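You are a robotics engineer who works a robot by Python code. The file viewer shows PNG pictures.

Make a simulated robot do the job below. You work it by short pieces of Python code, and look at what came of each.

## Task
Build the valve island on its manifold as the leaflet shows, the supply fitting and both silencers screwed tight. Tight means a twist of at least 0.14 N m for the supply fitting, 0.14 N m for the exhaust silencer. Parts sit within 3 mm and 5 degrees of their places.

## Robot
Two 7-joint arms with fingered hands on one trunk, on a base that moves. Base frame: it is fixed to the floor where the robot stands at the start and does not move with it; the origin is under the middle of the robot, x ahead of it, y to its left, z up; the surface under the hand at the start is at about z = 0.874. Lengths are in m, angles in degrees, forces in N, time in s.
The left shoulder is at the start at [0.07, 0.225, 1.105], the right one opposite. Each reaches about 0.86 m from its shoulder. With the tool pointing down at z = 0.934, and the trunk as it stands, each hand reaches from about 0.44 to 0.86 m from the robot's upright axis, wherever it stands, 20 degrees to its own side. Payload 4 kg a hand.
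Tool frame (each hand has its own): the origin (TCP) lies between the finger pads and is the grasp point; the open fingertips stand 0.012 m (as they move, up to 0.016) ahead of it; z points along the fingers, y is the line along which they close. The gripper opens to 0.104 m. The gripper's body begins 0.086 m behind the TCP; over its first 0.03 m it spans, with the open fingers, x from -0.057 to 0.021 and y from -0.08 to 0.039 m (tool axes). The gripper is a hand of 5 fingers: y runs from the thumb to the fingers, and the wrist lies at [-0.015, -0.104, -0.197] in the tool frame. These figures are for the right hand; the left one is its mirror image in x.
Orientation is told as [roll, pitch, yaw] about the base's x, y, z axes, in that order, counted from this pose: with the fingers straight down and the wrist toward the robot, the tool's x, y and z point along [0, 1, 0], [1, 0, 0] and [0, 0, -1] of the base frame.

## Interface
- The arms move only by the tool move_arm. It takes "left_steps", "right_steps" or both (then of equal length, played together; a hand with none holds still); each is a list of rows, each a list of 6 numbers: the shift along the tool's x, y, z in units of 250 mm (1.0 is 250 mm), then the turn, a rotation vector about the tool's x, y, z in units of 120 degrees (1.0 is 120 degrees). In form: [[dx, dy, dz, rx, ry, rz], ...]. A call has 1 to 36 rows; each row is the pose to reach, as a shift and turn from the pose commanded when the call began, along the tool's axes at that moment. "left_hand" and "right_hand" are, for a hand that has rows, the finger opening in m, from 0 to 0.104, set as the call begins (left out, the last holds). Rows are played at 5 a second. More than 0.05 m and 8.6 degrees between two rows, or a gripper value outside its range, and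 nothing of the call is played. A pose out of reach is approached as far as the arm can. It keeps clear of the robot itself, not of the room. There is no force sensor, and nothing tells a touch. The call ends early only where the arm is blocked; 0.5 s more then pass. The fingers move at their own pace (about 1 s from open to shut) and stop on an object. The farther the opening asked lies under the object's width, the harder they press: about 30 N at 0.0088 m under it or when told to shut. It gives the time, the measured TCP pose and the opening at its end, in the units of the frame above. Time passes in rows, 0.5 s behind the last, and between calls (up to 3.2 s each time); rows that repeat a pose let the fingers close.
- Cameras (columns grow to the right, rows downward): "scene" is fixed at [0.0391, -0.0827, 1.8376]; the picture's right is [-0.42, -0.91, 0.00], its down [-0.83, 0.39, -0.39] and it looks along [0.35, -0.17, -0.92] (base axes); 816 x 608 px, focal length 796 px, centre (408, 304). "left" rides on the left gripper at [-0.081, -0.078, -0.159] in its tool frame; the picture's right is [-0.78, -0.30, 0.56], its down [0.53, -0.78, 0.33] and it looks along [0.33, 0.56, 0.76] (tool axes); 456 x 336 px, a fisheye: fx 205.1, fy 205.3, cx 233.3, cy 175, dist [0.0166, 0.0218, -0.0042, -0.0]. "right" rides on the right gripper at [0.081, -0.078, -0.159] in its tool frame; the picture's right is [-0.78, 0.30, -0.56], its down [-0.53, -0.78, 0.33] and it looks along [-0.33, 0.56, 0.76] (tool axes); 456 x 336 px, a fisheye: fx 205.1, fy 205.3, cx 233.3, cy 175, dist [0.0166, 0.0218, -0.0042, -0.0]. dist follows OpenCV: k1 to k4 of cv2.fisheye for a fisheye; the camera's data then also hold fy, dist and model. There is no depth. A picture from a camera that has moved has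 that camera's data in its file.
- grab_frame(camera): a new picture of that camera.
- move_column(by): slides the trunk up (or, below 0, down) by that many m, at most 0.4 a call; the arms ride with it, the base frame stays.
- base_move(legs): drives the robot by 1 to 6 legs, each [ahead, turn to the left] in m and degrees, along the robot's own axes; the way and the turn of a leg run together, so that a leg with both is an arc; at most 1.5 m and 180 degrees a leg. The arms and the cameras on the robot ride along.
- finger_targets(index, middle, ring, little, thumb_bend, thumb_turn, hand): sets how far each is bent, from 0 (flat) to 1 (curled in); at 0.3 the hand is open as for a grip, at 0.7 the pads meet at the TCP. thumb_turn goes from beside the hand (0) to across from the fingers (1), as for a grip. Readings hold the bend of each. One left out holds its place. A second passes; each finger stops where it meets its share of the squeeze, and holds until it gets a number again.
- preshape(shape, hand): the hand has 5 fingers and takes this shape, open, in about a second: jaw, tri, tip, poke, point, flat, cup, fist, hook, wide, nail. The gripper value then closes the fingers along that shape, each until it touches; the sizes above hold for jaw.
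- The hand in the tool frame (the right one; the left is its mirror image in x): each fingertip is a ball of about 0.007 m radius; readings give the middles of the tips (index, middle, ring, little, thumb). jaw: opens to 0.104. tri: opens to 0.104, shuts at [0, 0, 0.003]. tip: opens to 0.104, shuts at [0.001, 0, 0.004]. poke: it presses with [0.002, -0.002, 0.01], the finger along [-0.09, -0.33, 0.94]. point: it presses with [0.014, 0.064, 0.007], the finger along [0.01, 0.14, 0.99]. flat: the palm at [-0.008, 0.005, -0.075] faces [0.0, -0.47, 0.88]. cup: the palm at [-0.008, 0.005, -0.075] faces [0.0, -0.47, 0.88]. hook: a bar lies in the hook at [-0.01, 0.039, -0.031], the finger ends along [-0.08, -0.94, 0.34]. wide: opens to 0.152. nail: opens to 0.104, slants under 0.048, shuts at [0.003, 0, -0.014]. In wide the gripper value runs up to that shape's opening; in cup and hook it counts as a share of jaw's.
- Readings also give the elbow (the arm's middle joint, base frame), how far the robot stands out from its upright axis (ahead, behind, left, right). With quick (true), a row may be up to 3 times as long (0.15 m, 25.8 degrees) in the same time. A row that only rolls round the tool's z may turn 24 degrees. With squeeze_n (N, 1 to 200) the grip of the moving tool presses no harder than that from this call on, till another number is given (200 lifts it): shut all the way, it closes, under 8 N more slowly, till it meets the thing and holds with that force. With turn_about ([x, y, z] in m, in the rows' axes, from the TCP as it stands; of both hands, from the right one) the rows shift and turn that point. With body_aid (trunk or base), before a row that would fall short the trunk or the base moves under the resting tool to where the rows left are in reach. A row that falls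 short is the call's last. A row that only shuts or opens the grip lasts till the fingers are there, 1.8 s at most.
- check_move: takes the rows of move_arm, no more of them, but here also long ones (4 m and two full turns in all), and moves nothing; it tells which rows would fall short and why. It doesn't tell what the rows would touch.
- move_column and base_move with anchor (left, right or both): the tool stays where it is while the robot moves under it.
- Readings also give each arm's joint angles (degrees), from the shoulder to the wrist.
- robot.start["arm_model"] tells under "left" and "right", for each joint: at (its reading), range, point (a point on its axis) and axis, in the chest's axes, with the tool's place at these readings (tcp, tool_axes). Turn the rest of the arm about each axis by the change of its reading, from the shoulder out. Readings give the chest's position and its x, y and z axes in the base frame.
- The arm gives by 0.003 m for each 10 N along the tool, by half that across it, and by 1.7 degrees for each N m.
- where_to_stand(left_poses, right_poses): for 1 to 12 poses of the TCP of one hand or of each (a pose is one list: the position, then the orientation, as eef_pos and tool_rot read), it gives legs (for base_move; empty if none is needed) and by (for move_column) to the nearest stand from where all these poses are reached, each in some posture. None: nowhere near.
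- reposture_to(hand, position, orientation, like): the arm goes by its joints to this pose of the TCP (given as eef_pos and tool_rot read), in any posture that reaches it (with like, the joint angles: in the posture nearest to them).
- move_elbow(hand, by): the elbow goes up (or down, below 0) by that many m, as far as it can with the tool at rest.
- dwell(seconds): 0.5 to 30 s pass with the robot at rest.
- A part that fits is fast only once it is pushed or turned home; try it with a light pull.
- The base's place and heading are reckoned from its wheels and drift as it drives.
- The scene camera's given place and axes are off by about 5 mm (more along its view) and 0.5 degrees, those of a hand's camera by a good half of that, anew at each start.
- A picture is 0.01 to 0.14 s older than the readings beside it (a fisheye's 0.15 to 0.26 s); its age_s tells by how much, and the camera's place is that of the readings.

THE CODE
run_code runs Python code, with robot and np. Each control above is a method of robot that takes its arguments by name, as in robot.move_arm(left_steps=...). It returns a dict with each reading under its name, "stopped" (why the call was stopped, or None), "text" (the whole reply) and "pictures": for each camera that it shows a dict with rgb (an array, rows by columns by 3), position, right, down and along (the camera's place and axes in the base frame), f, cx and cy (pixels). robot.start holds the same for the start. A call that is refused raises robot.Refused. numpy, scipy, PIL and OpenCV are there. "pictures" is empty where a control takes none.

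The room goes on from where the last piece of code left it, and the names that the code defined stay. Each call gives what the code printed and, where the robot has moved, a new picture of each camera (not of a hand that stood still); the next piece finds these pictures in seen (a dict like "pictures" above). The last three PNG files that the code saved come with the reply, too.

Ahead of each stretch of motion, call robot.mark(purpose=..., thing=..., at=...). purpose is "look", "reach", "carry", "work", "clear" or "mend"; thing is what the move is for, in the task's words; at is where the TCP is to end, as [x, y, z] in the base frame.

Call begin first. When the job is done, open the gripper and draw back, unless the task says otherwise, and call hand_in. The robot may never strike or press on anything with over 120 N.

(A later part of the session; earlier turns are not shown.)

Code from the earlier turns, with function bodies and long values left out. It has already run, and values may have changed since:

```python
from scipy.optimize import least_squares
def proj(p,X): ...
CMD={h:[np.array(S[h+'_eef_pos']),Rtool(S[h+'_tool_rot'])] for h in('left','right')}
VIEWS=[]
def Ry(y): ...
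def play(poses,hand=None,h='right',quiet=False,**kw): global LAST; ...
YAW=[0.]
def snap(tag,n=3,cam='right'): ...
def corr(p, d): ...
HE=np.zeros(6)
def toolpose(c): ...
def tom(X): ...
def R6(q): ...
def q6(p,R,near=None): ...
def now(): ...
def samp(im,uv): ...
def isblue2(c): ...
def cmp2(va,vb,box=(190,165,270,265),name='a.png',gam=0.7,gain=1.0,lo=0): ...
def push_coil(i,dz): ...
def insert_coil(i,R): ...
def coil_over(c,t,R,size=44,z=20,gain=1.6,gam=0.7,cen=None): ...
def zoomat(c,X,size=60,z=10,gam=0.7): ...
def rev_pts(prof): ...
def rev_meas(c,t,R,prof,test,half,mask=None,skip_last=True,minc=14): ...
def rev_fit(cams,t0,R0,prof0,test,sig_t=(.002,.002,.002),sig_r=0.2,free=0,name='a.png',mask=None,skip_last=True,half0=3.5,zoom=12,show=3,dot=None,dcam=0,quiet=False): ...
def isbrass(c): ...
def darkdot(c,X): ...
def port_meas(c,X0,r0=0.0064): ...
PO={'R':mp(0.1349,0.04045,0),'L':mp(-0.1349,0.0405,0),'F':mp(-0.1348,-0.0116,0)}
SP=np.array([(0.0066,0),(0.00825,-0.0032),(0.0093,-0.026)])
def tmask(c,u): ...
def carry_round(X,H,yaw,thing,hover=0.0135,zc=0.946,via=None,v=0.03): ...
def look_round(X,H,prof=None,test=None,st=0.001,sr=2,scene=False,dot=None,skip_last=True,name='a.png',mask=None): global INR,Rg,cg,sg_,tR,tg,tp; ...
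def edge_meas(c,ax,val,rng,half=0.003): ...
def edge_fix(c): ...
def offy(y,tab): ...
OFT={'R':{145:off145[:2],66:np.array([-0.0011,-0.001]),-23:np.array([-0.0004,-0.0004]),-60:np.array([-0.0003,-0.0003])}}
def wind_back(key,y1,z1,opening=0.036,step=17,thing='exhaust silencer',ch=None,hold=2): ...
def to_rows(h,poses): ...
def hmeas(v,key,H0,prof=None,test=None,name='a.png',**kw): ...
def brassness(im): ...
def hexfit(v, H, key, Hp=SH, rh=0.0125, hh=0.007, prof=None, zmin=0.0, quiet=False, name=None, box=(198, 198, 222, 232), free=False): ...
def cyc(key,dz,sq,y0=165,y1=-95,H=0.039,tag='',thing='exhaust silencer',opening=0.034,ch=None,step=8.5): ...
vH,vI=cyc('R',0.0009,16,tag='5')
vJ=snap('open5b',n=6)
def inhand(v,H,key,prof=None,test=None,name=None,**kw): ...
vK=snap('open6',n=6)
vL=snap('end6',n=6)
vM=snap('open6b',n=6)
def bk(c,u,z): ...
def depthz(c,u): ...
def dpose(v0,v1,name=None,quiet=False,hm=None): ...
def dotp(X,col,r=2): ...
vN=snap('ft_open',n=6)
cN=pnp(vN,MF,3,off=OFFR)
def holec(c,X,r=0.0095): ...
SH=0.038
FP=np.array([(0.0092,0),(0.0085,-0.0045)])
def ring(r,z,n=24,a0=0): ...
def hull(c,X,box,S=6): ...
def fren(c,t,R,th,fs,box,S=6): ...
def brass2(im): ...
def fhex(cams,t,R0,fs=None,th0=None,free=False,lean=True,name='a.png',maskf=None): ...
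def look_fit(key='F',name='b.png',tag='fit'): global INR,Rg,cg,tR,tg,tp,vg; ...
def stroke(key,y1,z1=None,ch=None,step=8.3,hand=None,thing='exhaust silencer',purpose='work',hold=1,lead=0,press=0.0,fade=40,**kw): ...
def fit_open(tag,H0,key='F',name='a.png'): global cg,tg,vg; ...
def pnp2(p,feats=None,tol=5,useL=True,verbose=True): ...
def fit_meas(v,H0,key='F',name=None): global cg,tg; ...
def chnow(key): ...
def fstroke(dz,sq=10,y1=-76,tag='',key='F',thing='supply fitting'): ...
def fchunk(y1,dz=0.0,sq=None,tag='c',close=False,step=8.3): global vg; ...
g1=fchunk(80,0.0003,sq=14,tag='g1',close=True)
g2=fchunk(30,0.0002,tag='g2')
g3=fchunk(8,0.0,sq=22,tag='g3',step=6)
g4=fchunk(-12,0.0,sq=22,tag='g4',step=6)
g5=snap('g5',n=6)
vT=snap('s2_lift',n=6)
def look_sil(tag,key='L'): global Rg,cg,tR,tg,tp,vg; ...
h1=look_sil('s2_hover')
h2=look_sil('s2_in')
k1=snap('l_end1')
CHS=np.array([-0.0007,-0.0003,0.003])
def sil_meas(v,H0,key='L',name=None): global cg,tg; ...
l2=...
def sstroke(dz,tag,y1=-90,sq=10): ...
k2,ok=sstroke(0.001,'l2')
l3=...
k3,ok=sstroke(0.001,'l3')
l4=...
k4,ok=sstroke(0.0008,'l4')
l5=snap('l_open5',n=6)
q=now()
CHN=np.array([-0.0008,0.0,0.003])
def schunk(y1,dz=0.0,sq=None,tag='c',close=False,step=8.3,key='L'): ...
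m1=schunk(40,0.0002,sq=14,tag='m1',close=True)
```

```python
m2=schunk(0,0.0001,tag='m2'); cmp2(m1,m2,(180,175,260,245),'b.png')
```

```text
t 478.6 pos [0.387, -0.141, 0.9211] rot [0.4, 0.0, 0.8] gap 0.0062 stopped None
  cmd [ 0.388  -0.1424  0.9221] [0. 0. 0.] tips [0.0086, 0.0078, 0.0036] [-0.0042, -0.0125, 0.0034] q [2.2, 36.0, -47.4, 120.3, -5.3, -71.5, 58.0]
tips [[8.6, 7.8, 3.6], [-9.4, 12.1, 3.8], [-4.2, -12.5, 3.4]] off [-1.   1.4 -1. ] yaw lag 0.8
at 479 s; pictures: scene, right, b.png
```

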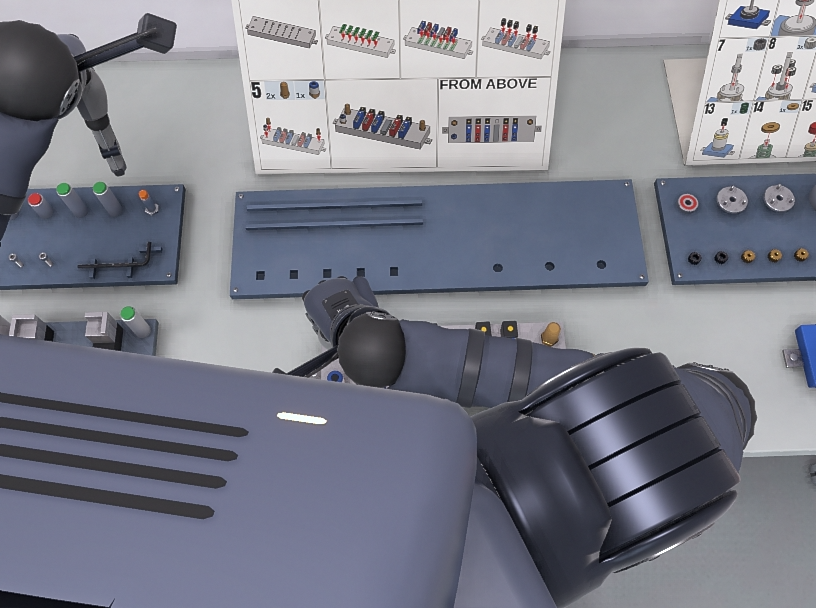

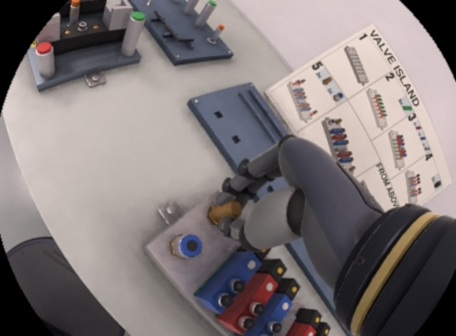

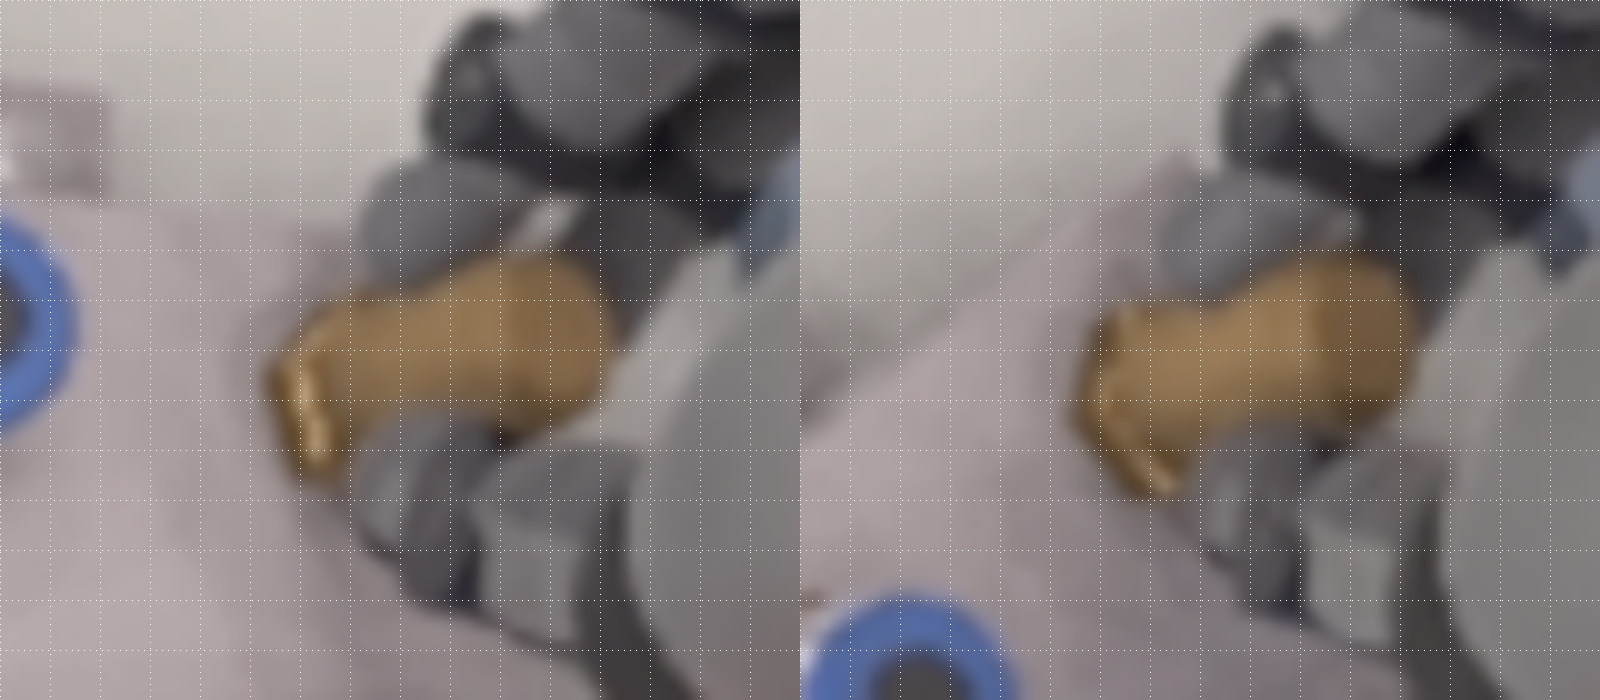

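```python
m3=schunk(-24,0.0,sq=22,tag='m3',step=6); cmp2(m2,m3,(180,175,260,245),'b.png')
```

```text
t 480.2 pos [0.3865, -0.1446, 0.9222] rot [-0.2, -0.2, -23.4] gap 0.0047 stopped None
  cmd [ 0.3882 -0.1425  0.9221] [  0.   0. -24.] tips [0.0052, 0.0123, 0.0052] [-0.0002, -0.0115, 0.0029] q [-0.3, 24.7, -44.7, 117.8, -18.2, -87.9, 71.2]
tips [[5.2, 12.3, 5.2], [-8.7, 8.0, 2.3], [-0.2, -11.5, 2.9]] off [-1.7 -2.1  0.1] yaw lag 0.6
at 480 s; pictures: scene, right, b.png
```

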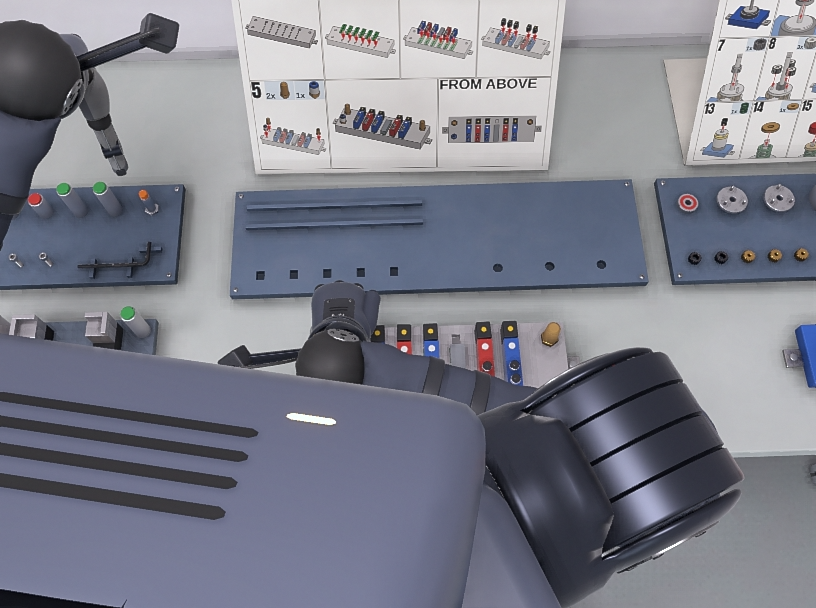

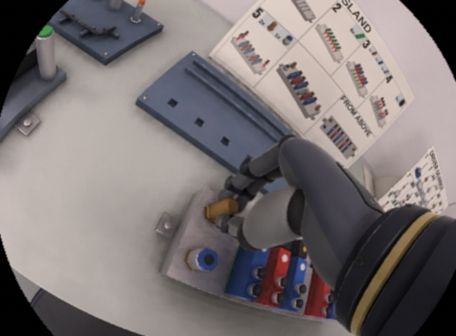

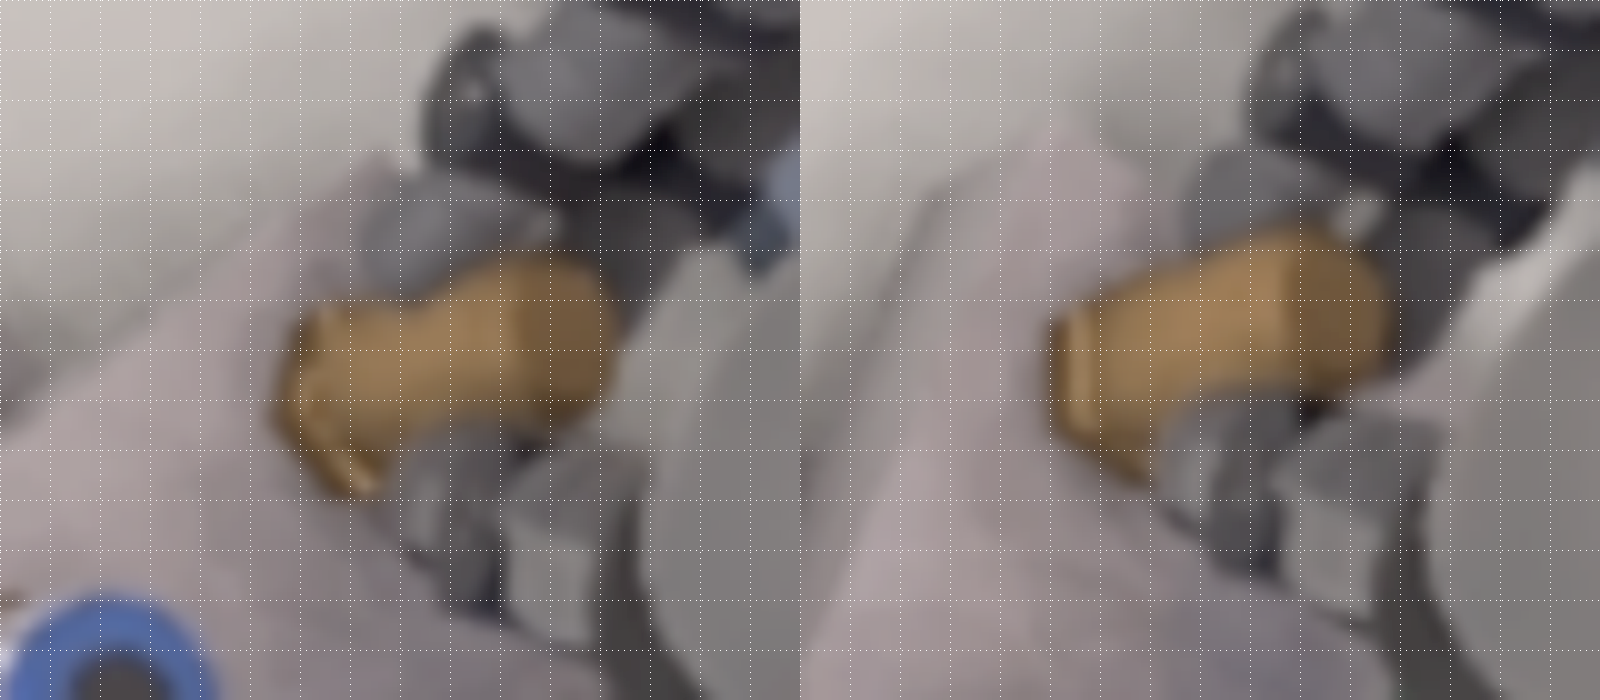

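```python
def hexedge(v,key,H,prof=SP,test=isbrass,span=(-50,50),zb=None,rh=0.0109,name=None,t=None):
    c=corr(v,HE)
    if t is None: t,_,_=rev_fit([c],PO[key]+[0,0,H],np.eye(3),prof,test,sig_t=(.004,.004,.0001),sig_r=0.05,mask=tmask if v.get('closed',True) else None,name=None,quiet=True)
    b=t.copy(); b[2]=PO[key][2]+(max(H-SH,0) if zb is None else zb); d=c['position'][:2]-b[:2]; a0=np.arctan2(d[1],d[0]); im=c['rgb'].astype(float); pts=[]
    for a in a0+np.radians(np.arange(span[0],span[1]+1,3)):
        s=np.linspace(0.005,0.017,49); P=b+np.c_[s*np.cos(a),s*np.sin(a),0*s]; I=samp(im,proj(c,P)); B=(I[:,0]-I[:,2])/(I.sum(1)+30)
        hi=B[:30].max(); lo=np.median(B[-8:])
        if hi-lo<0.1: continue
        k=np.where(B>lo+0.5*(hi-lo))[0].max()
        if k>=47: continue
        f=(B[k]-lo-0.5*(hi-lo))/(B[k]-B[k+1]); r=s[k]+f*(s[1]-s[0]); pts.append([r*np.cos(a),r*np.sin(a)])
    pts=np.array(pts)
    def f(x):
        n=np.radians(x[0]+30)+np.arange(6)*np.pi/3; D=(pts-x[1:3])@np.c_[np.cos(n),np.sin(n)].T; w=0.00035
        return np.r_[(w*np.log(np.exp(D/w).sum(1))-rh*0.866)/0.00015,x[1:3]/0.0006]
    r=min([least_squares(f,[th,0,0],x_scale=[10,1e-3,1e-3],loss='soft_l1') for th in (0,15,30,45)],key=lambda r:r.cost)
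    yaw=q6(*v['cmd'])[3]; print(v['tag'],'hex',round(r.x[0]%60,1),'in hand',round((r.x[0]-yaw)%60,1),'c',(r.x[1:]*1000).round(2),'n',len(pts),'rms mm',(np.sqrt((r.fun[:-2]**2).mean())*0.15).round(2))
    return r.x[0]%60
for v in (l5,m1,m2,m3): hexedge(v,'L',0.038)
for v in (vJ,vK,vM): hexedge(v,'R',0.038)
hexedge(vN,'R',0.038,t=PO['R']+[0,0,0.038]+(corr(vN,HE)['position']-cN['position']))
```

```text
l_open5 hex 7.1 in hand 37.1 c [0.16 0.64] n 34 rms mm 0.18
m1 hex 21.1 in hand 41.1 c [0.26 0.51] n 34 rms mm 0.14
m2 hex 7.3 in hand 7.3 c [0.37 0.84] n 34 rms mm 0.14
m3 hex 1.1 in hand 25.1 c [ 0.83 -0.51] n 34 rms mm 0.07
open5b hex 39.8 in hand 14.8 c [-0.4   0.05] n 34 rms mm 0.05
open6 hex 44.9 in hand 59.9 c [0.12 0.45] n 34 rms mm 0.3
open6b hex 39.2 in hand 14.2 c [-0.12  0.16] n 34 rms mm 0.06
ft_open hex 44.8 in hand 19.8 c [0.36 0.39] n 34 rms mm 0.29
at 480 s; pictures: none, as the robot has not moved
```

```python
m4=schunk(-50,0.0,sq=22,tag='m4',step=6); cmp2(m3,m4,(180,175,260,245),'b.png'); hexedge(m4,'L',0.038)
```

```text
t 481.9 pos [0.3854, -0.144, 0.9218] rot [-0.4, -0.5, -49.6] gap 0.004 stopped None
  cmd [ 0.3886 -0.1425  0.9221] [  0.   0. -50.] tips [0.0106, 0.0105, 0.0052] [-0.0048, -0.0099, 0.0022] q [0.0, 12.6, -41.5, 111.3, -28.8, -102.7, 85.0]
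tips [[10.6, 10.5, 5.2], [-8.7, 8.0, 2.3], [-4.8, -9.9, 2.2]] off [-3.2 -1.5 -0.3] yaw lag 0.4
m4 hex 1.8 in hand 51.8 c [ 0.19 -0.1 ] n 34 rms mm 0.22
at 482 s; pictures: scene, right, b.png
```

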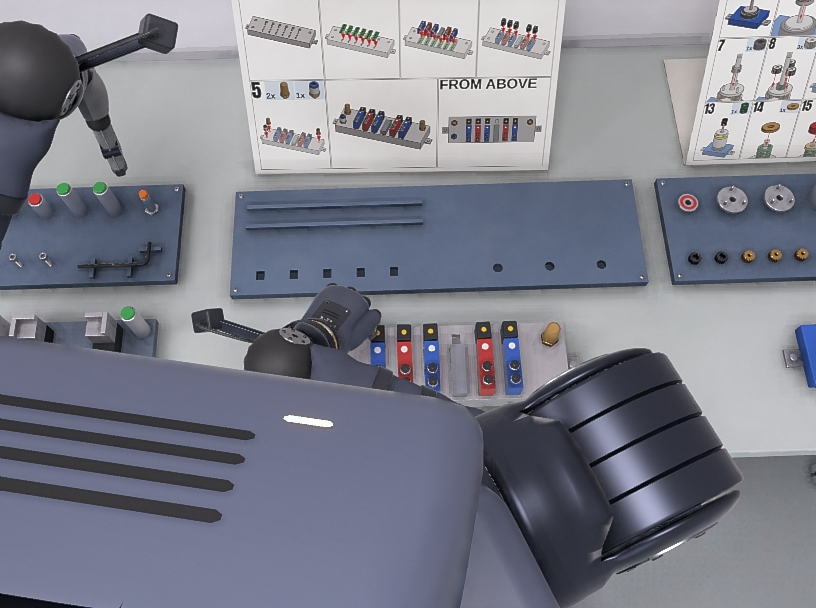

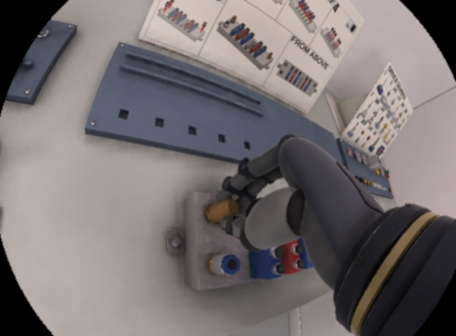

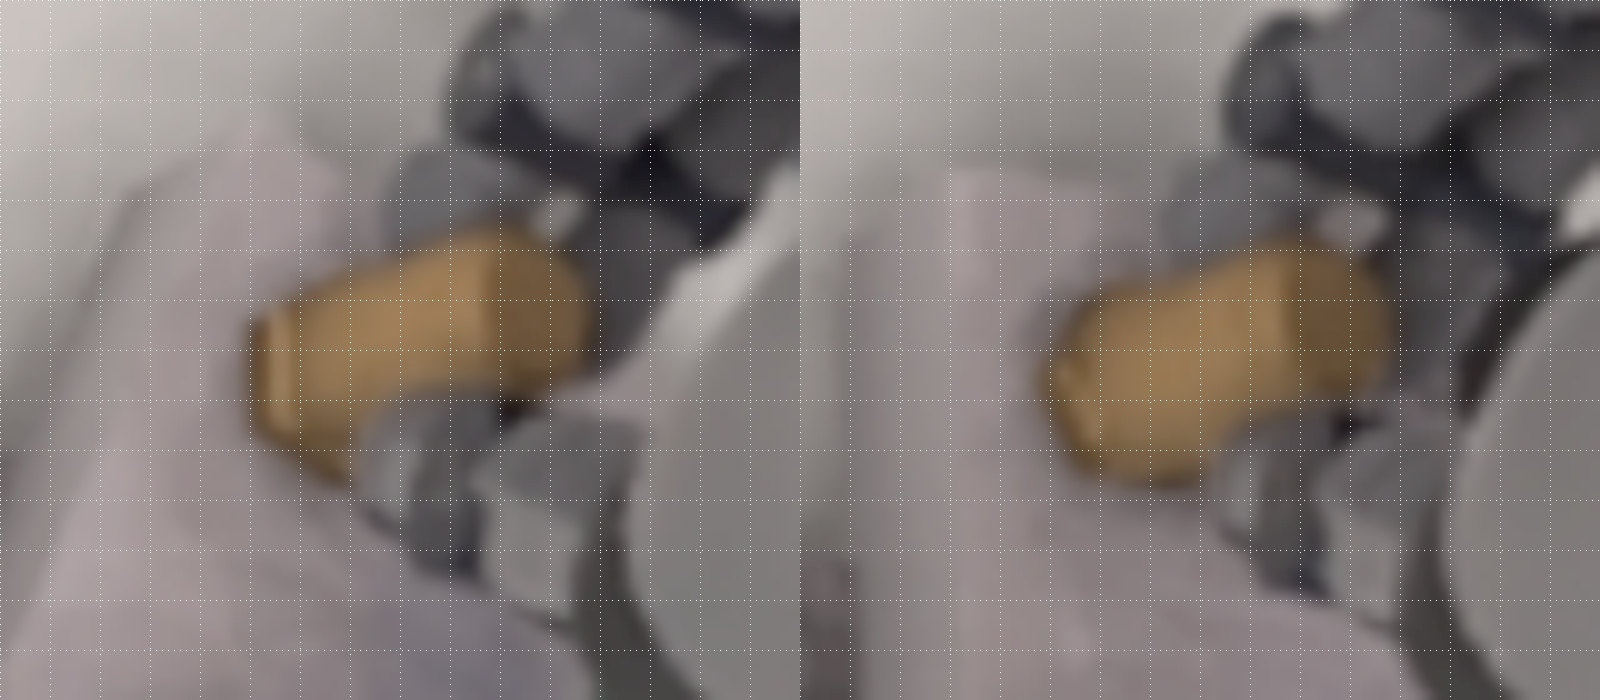

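```python
q=now()
robot.mark(purpose='reach',thing='exhaust silencer',at=list(map(float,q[:3])))
r=play([(q[:3],R6(q))],hand=0.030)
m5=snap('m5',n=6); m5['closed']=False; dpose(m5,m4); hexedge(m5,'L',0.038)
```

```text
t 483.4 pos [0.3872, -0.1419, 0.9222] rot [0.0, -0.3, -49.5] gap 0.0292 stopped None
  cmd [ 0.3886 -0.1425  0.9221] [  0.   0. -50.] tips [0.0077, 0.0211, 0.004] [-0.0003, -0.0237, 0.0026] q [0.1, 12.5, -41.4, 111.2, -28.5, -102.5, 85.0]
m5 -> m4 n 199 med 0.152 dt [-1.25 -0.63 -0.04] drot [-0.11  -0.087  0.009]
m5 hex 1.0 in hand 51.0 c [-0.11 -0.33] n 34 rms mm 0.1
at 483 s; pictures: scene, right
```

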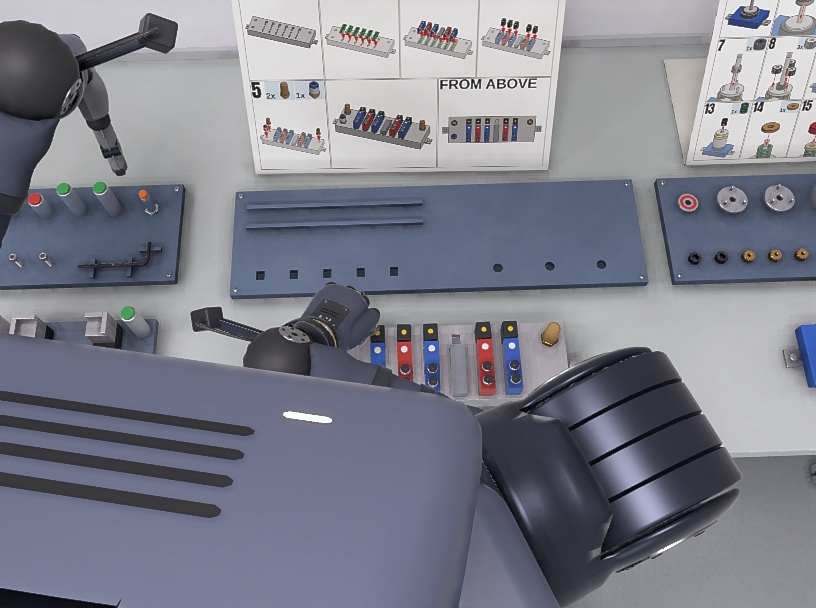

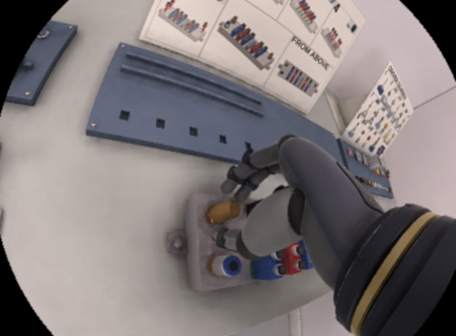

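```python
def inh(v,H,key,prof=SP,test=isbrass):
    c=corr(v,HE); tp,tR=toolpose(c); zt=-(PO[key][2]+H-v['cmd'][0][2]-0.0002)
    t,_,_=rev_fit([c],tp+tR@np.array([-0.001,0,zt]),np.eye(3),prof,test,sig_t=(.004,.004,.00005),sig_r=0.05,mask=tmask if v.get('closed',True) else None,name=None,quiet=True)
    l=tR.T@(t-tp); print(v['tag'],'in hand',(l*1000).round(2)); return l
for v in (l5,m1,m2,m3,m4,m5): inh(v,0.038,'L')
for v,H in ((vH,.0388),(vK,.038),(vL,.038)): inh(v,H,'R')
for v in (g1,g2,g3,g4,g5): inh(v,0.0292,'F',FP,isblue2)
```

```text
l_open5 in hand [-2.19  0.1  -8.97]
m1 in hand [-2.03  0.77 -9.17]
m2 in hand [-2.79  0.83 -9.28]
m3 in hand [-1.25  0.59 -9.27]
m4 in hand [ 1.13  0.11 -9.29]
m5 in hand [-0.54 -0.12 -9.27]
open5 in hand [-1.45 -1.02 -8.57]
open6 in hand [-1.03 -0.1  -8.67]
end6 in hand [-1.66 -1.09 -9.37]
g1 in hand [-1.84 -0.2  -6.57]
g2 in hand [-1.95 -0.15 -6.77]
g3 in hand [-1.82  1.1  -6.77]
g4 in hand [-1.02  1.34 -6.77]
g5 in hand [-0.23  0.7  -6.77]
at 483 s; pictures: none, as the robot has not moved
```

```python
for i,v in list(enumerate(VIEWS))[-62:]:
    q_=q6(*v['cmd']); print(i,v['tag'],(tom(q_[:3])*1000).round(1),round(q_[3]),end=' | ')
print()
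for v,H in ((vT,.047),(h1,.0503),(h2,.0425),(k1,.0415),(l2,.0415),(k2,.0404),(l3,.0404),(k3,.0393),(l4,.0393),(k4,.0383),(l5,.0383),(m5,.038)):
    if v is not vT: hexedge(v,'L',H)
```

```text
104 c [47.7 46.1 22.8] 63 | 105 pre [-241.3  152.8    9.7] 67 | 106 g [-241.3  152.8    9.7] 67 | 107 c [79.5 46.3 39.3] 67 | 108 c [80.7 45.4 36.5] 66 | 109 c [80.8 45.2 31.3] 66 | 110 c [81.  45.4 23.5] 66 | 111 pre [148.8 151.7  33.9] 85 | 112 g [148.6 152.3  12.7] 85 | 113 r [134.5  39.9  43. ] -215 | 114 r [134.3  39.7  34. ] -215 | 115 r [132.6  40.   34. ] 66 | 116 r [134.  42.  34.] -55 | 117 o [134.4  40.   33.2] -215 | 118 pre2 [134.4  40.   33.2] -215 | 119 closed2 [134.4  40.   33.2] -215 | 120 end2 [135.7  41.6  32. ] -95 | 121 open3 [134.7  40.4  32. ] -195 | 122 end3 [135.5  41.1  31. ] -95 | 123 open4 [134.7  40.4  31. ] -195 | 124 end4 [135.5  41.1  30. ] -95 | 125 open5 [134.7  40.4  30. ] -195 | 126 end5 [135.5  41.1  29.1] -95 | 127 open5b [135.5  41.1  29.1] -95 | 128 open6 [133.6  41.2  29.1] -195 | 129 end6 [134.9  39.8  28.4] -95 | 130 open6b [134.9  39.8  28.4] -95 | 131 ft_open [ 78.6 151.9   4.4] 85 | 132 ft_closed [ 78.6 151.9   4.4] 85 | 133 ft_lift [ 78.6 151.9  32.4] 85 | 134 fit [-135.6  -11.1   35.2] -215 | 135 fit [-135.6  -11.1   26.7] -215 | 136 fit [-136.3  -10.5   24.6] -76 | 137 f_open2 [-135.6  -10.    24.6] -188 | 138 endf2 [-137.4  -10.2   24. ] -76 | 139 f_open3 [-136.1  -10.8   24. ] -188 | 140 endf3 [-136.5  -10.4   23.3] -76 | 141 f_open4 [-136.1  -10.8   23. ] -188 | 142 endf4 [-136.5  -10.4   22.4] -76 | 143 f_open5 [-136.1  -10.8   22.7] -188 | 144 g1 [-136.4  -11.3   22.4] 80 | 145 g2 [-136.7  -11.1   22.2] 30 | 146 g3 [-136.8  -11.    22.2] 8 | 147 g4 [-136.7  -10.8   22.2] -12 | 148 g5 [-136.7  -10.8   22.2] -12 | 149 s2_open [218.2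 151.8  12.3] 85 | 150 s2_lift [218.2 151.8  40.3] 85 | 151 s2_hover [-134.6   41.6   43.2] -195 | 152 s2_in [-134.4   41.8   34.7] -195 | 153 l_end1 [-137.3   43.2   32.5] -90 | 154 l_open2 [-136.    41.2   32.5] -190 | 155 endl2 [-136.7   42.4   31.5] -90 | 156 l_open3 [-136.4   40.9   31.5] -190 | 157 endl3 [-136.3   42.    30.5] -90 | 158 l_open4 [-136.4   40.9   30.5] -190 | 159 endl4 [-136.3   42.    29.7] -90 | 160 l_open5 [-136.1   40.7   28.8] 90 | 161 m1 [-136.4   41.    28.6] 40 | 162 m2 [-136.7   41.2   28.5] 0 | 163 m3 [-136.7   41.5   28.5] -24 | 164 m4 [-136.8   41.8   28.5] -50 | 165 m5 [-136.8   41.8   28.5] -50 | 
s2_hover hex 57.2 in hand 12.2 c [-0.03 -0.64] n 34 rms mm 0.19
s2_in hex 55.7 in hand 10.7 c [ 0.22 -0.2 ] n 34 rms mm 0.13
l_end1 hex 38.4 in hand 8.4 c [0.   0.91] n 34 rms mm 0.09
l_open2 hex 39.4 in hand 49.4 c [0.09 0.39] n 34 rms mm 0.4
endl2 hex 33.4 in hand 3.4 c [-0.02  0.76] n 34 rms mm 0.04
l_open3 hex 31.3 in hand 41.3 c [-0.13  0.21] n 34 rms mm 0.35
endl3 hex 21.6 in hand 51.6 c [0.35 0.34] n 34 rms mm 0.26
l_open4 hex 19.0 in hand 29.0 c [-0.14  0.1 ] n 34 rms mm 0.09
endl4 hex 5.9 in hand 35.9 c [ 0.6  -0.21] n 34 rms mm 0.17
l_open5 hex 7.1 in hand 37.1 c [0.2  0.68] n 34 rms mm 0.18
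m5 hex 1.0 in hand 51.0 c [-0.11 -0.33] n 34 rms mm 0.1
at 483 s; pictures: none, as the robot has not moved
```

```python
for i,H in ((113,.050),(114,.0428),(115,.0424),(116,.042),(117,.0418),(118,.0418),(119,.0418),(120,.0408),(121,.0408),(122,.0398),(123,.0398),(124,.0387),(125,.0387),(127,.038),(128,.038),(130,.038)):
    if VIEWS[i]['tag']=='o': VIEWS[i]['closed']=False
    print(i,end=' '); hexedge(VIEWS[i],'R',H)
cmp2(VIEWS[114],h2,(180,175,260,245),'a.png'); cmp2(VIEWS[115],VIEWS[116],(180,175,260,245),'b.png')
```

```text
113 r hex 39.1 in hand 14.1 c [0.28 0.33] n 34 rms mm 0.2
114 r hex 40.5 in hand 15.5 c [-0.21 -0.34] n 34 rms mm 0.13
115 r hex 17.0 in hand 11.0 c [-0.82 -0.27] n 34 rms mm 0.08
116 r hex 18.2 in hand 13.2 c [-0.44  1.15] n 34 rms mm 0.12
117 o hex 18.2 in hand 53.2 c [0.35 0.17] n 34 rms mm 0.4
118 pre2 hex 17.2 in hand 52.2 c [0.35 0.15] n 34 rms mm 0.35
119 closed2 hex 19.0 in hand 54.0 c [ 0.48 -0.83] n 34 rms mm 0.4
120 end2 hex 28.2 in hand 3.2 c [0.2  0.81] n 34 rms mm 0.16
121 open3 hex 31.8 in hand 46.8 c [0.   0.21] n 34 rms mm 0.4
122 end3 hex 6.5 in hand 41.5 c [ 0.11 -0.09] n 34 rms mm 0.15
123 open4 hex 6.8 in hand 21.8 c [-0.37  0.45] n 34 rms mm 0.07
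124 end4 hex 58.5 in hand 33.5 c [0.5  0.84] n 34 rms mm 0.11
125 open5 hex 59.9 in hand 14.9 c [-0.17  0.35] n 34 rms mm 0.11
127 open5b hex 39.8 in hand 14.8 c [-0.4   0.05] n 34 rms mm 0.05
128 open6 hex 44.9 in hand 59.9 c [0.12 0.45] n 34 rms mm 0.3
130 open6b hex 39.2 in hand 14.2 c [-0.12  0.16] n 34 rms mm 0.06
at 483 s; pictures: a.png, b.png
```

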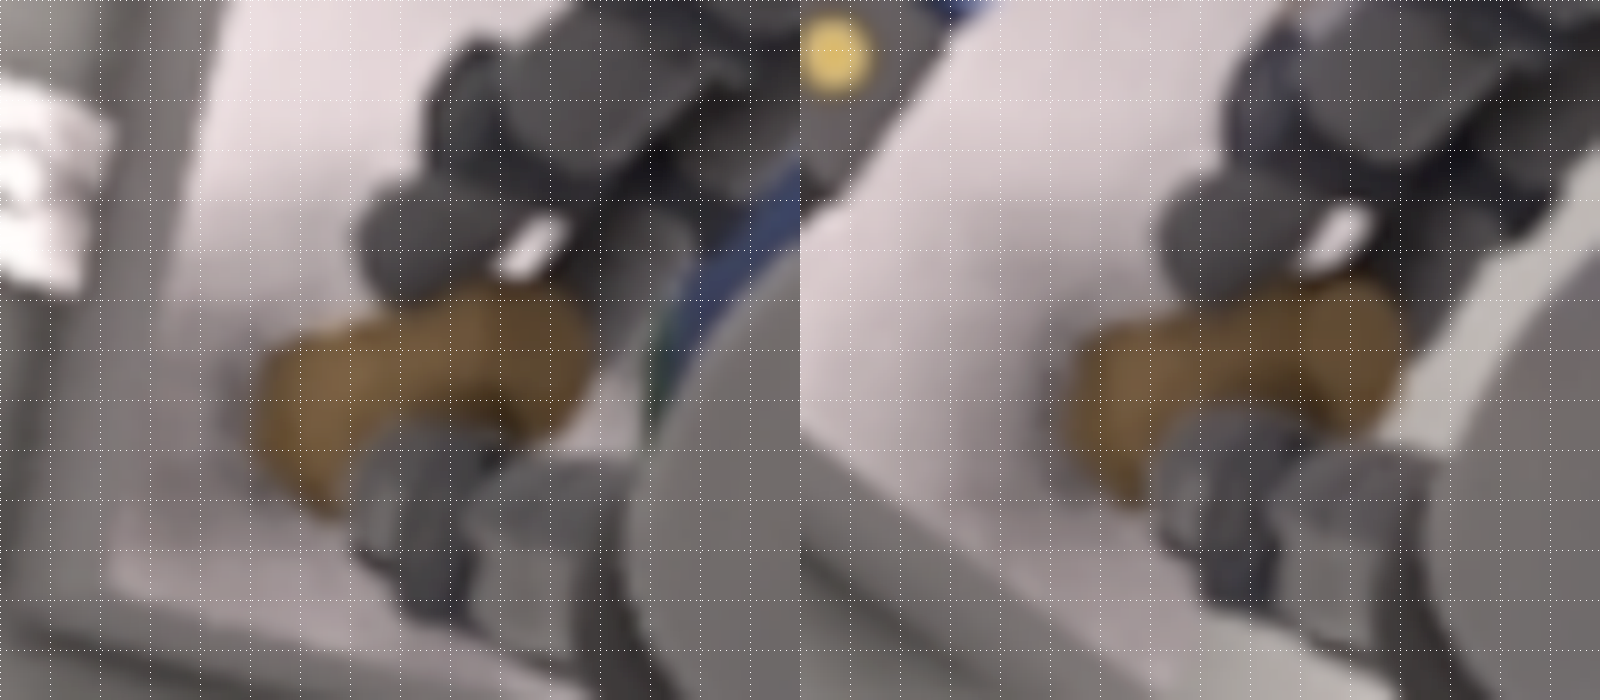

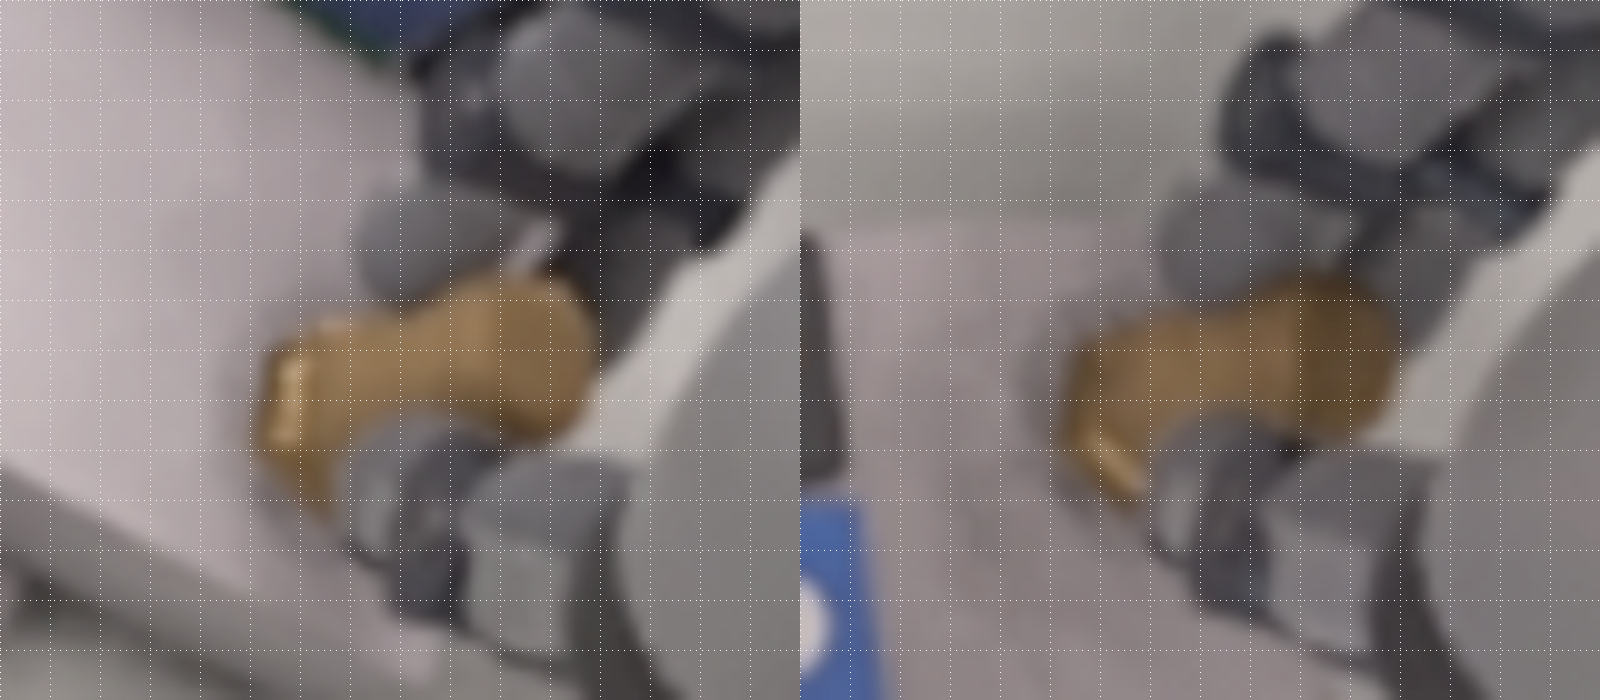

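```python
CHN=np.array([-0.0036,0.0,0.003]); OFT['L'][30]=np.array([-0.0011,-0.0003]); OFT['L'][-23]=np.array([-0.0011,-0.0003]); OFT['L'][-50]=np.array([-0.0013,-0.0005])
q=now(); y1=15; e=np.r_[(PO['L']-Ry(y1)@CHN-offy(y1,OFT['L']))[:2],0.9221,y1,0,0]
Q=[q+(e-q)*u for u in (0.07,0.19,0.315,0.44,0.565,0.69,0.815,0.93,1,1)]
robot.mark(purpose='reach',thing='exhaust silencer',at=list(map(float,e[:3])))
r=play([(x[:3],R6(x)) for x in Q]); YAW[0]=y1
n0=snap('n0',n=6); n0['closed']=False; inh(n0,0.038,'L'); hexedge(n0,'L',0.038); cmp2(m5,n0,(180,175,260,245),'b.png')
```

```text
t 485.7 pos [0.387, -0.1393, 0.9224] rot [0.1, 0.0, 15.6] gap 0.0292 stopped None
  cmd [ 0.3872 -0.1403  0.9221] [ 0.  0. 15.] tips [0.0077, 0.0211, 0.004] [-0.0003, -0.0237, 0.0026] q [6.0, 42.2, -50.5, 120.0, 4.1, -61.7, 47.6]
n0 in hand [-2.97  0.21 -9.27]
n0 hex 0.4 in hand 45.4 c [0.44 0.04] n 34 rms mm 0.14
at 486 s; pictures: scene, right, b.png
```

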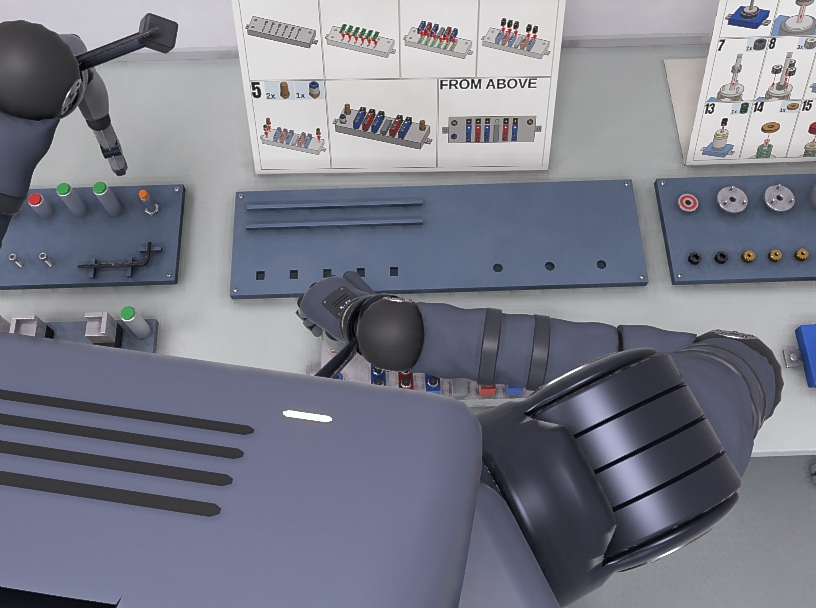

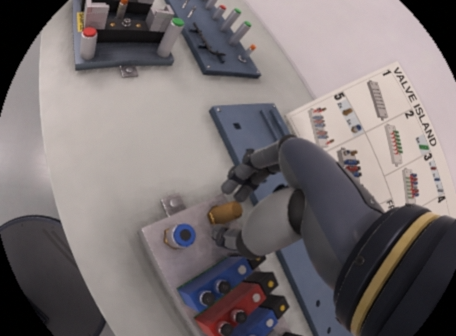

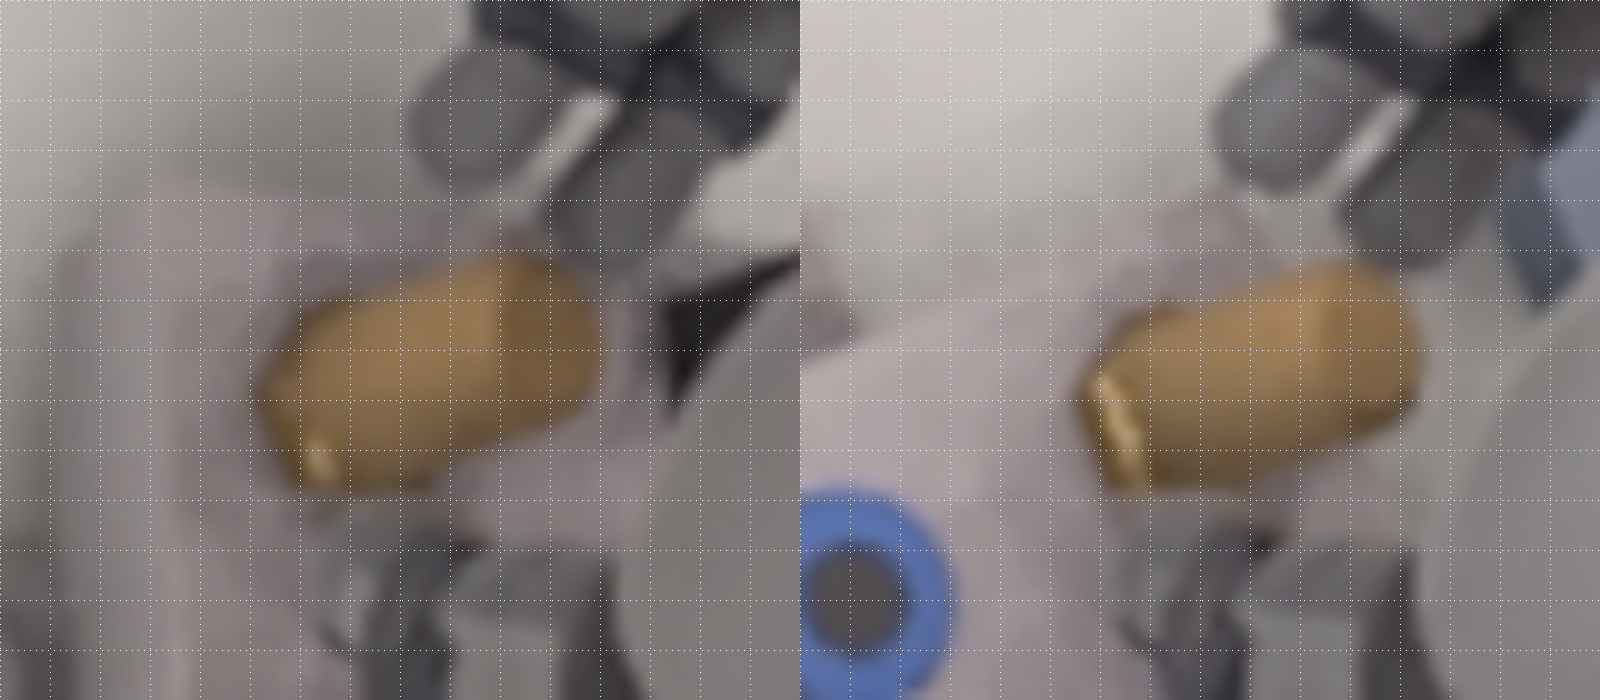

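```python
n1=schunk(-20,0.0,sq=22,tag='n1',close=True,step=6); cmp2(n0,n1,(180,175,260,245),'b.png'); inh(n1,0.038,'L'); hexedge(n1,'L',0.038)
```

```text
t 488.8 pos [0.3875, -0.139, 0.9216] rot [0.1, -0.3, -19.1] gap 0.0063 stopped None
  cmd [ 0.3893 -0.1404  0.9221] [  0.   0. -20.] tips [0.0094, 0.004, 0.0018] [-0.004, -0.0117, 0.0016] q [0.1, 26.1, -45.5, 118.0, -16.6, -85.0, 69.5]
tips [[9.4, 4.0, 1.8], [-3.3, 14.0, 4.3], [-4.0, -11.7, 1.6]] off [-1.8  1.4 -0.5] yaw lag 0.9
n1 in hand [-4.32  1.91 -9.28]
n1 hex 1.2 in hand 21.2 c [ 0.08 -0.36] n 34 rms mm 0.11
at 489 s; pictures: scene, right, b.png
```

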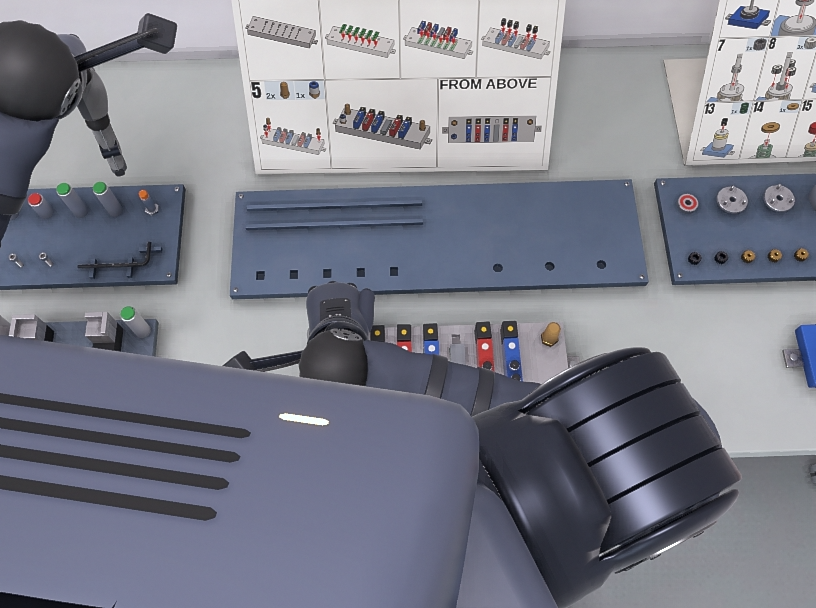

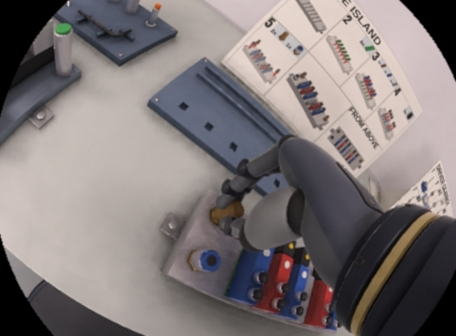

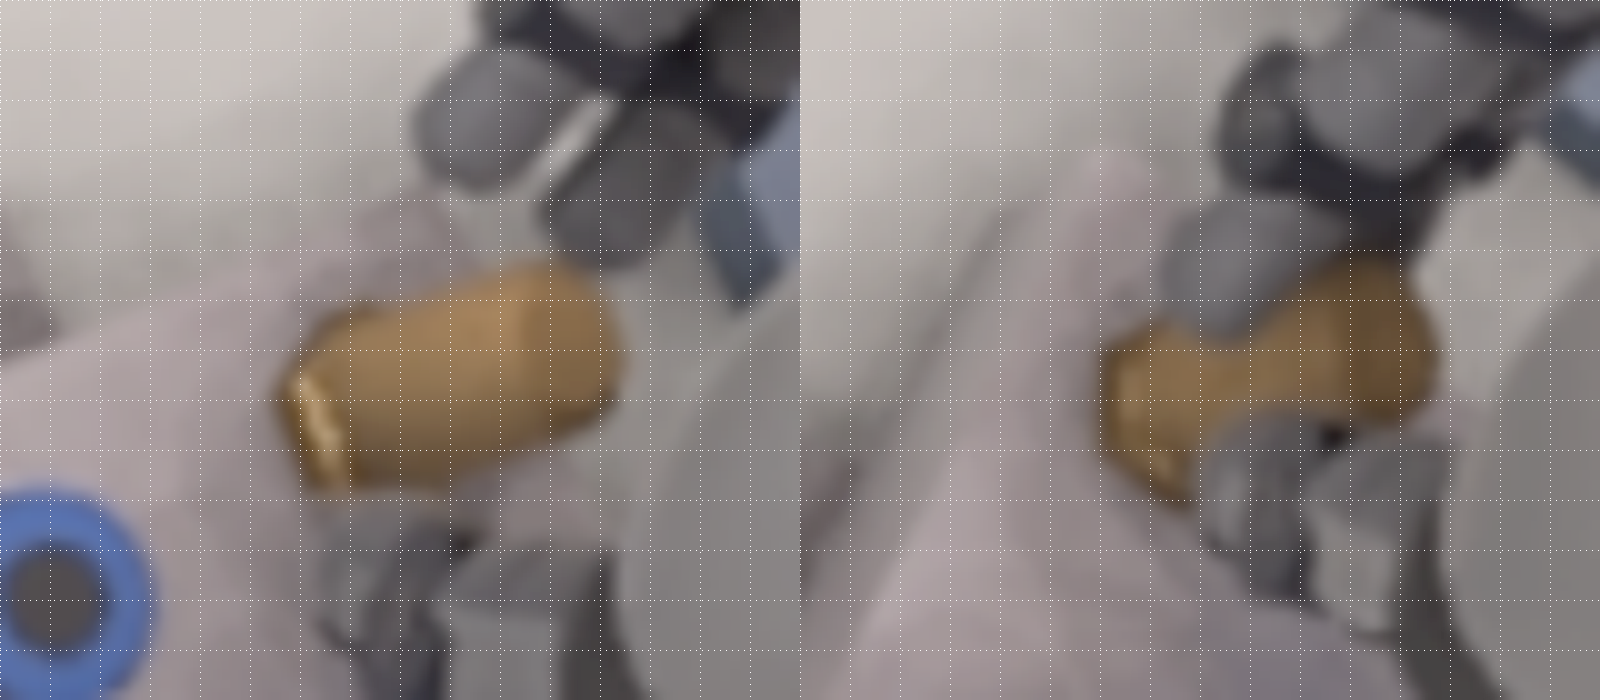

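```python
def schunk2(y1,tag,step=6,hand=None,sq=None,shift=np.zeros(3)):
    global CHN
    kw={} if sq is None else dict(squeeze_n=sq)
    r=stroke('L',y1,hold=1,hand=hand,step=step,ch=CHN,**kw)
    T=np.array(r['right_fingertips'])[[0,1,4]]*1000; d=(np.array(r['right_eef_pos'])-CMD['right'][0])*1000
    print('tips',T.round(1).tolist(),'off',d.round(1),'yaw lag',round(r['right_tool_rot'][2]-y1,1)); return snap(tag,n=6)
n2=schunk2(-45,'n2'); cmp2(n1,n2,(180,175,260,245),'b.png'); inh(n2,0.038,'L'); hexedge(n2,'L',0.038)
```

```text
t 490.4 pos [0.3866, -0.1375, 0.9214] rot [0.1, -0.1, -44.1] gap 0.0064 stopped None
  cmd [ 0.3908 -0.1411  0.9221] [  0.   0. -45.] tips [0.0095, 0.0029, 0.0024] [-0.0072, -0.0089, 0.0008] q [0.0, 14.5, -42.4, 112.4, -26.7, -99.7, 82.5]
tips [[9.5, 2.9, 2.4], [-11.8, 14.2, 3.4], [-7.2, -8.9, 0.8]] off [-4.2  3.6 -0.7] yaw lag 0.9
n2 in hand [-4.44  3.62 -9.27]
n2 hex 1.0 in hand 46.0 c [ 0.88 -0.12] n 34 rms mm 0.08
at 490 s; pictures: scene, right, b.png
```

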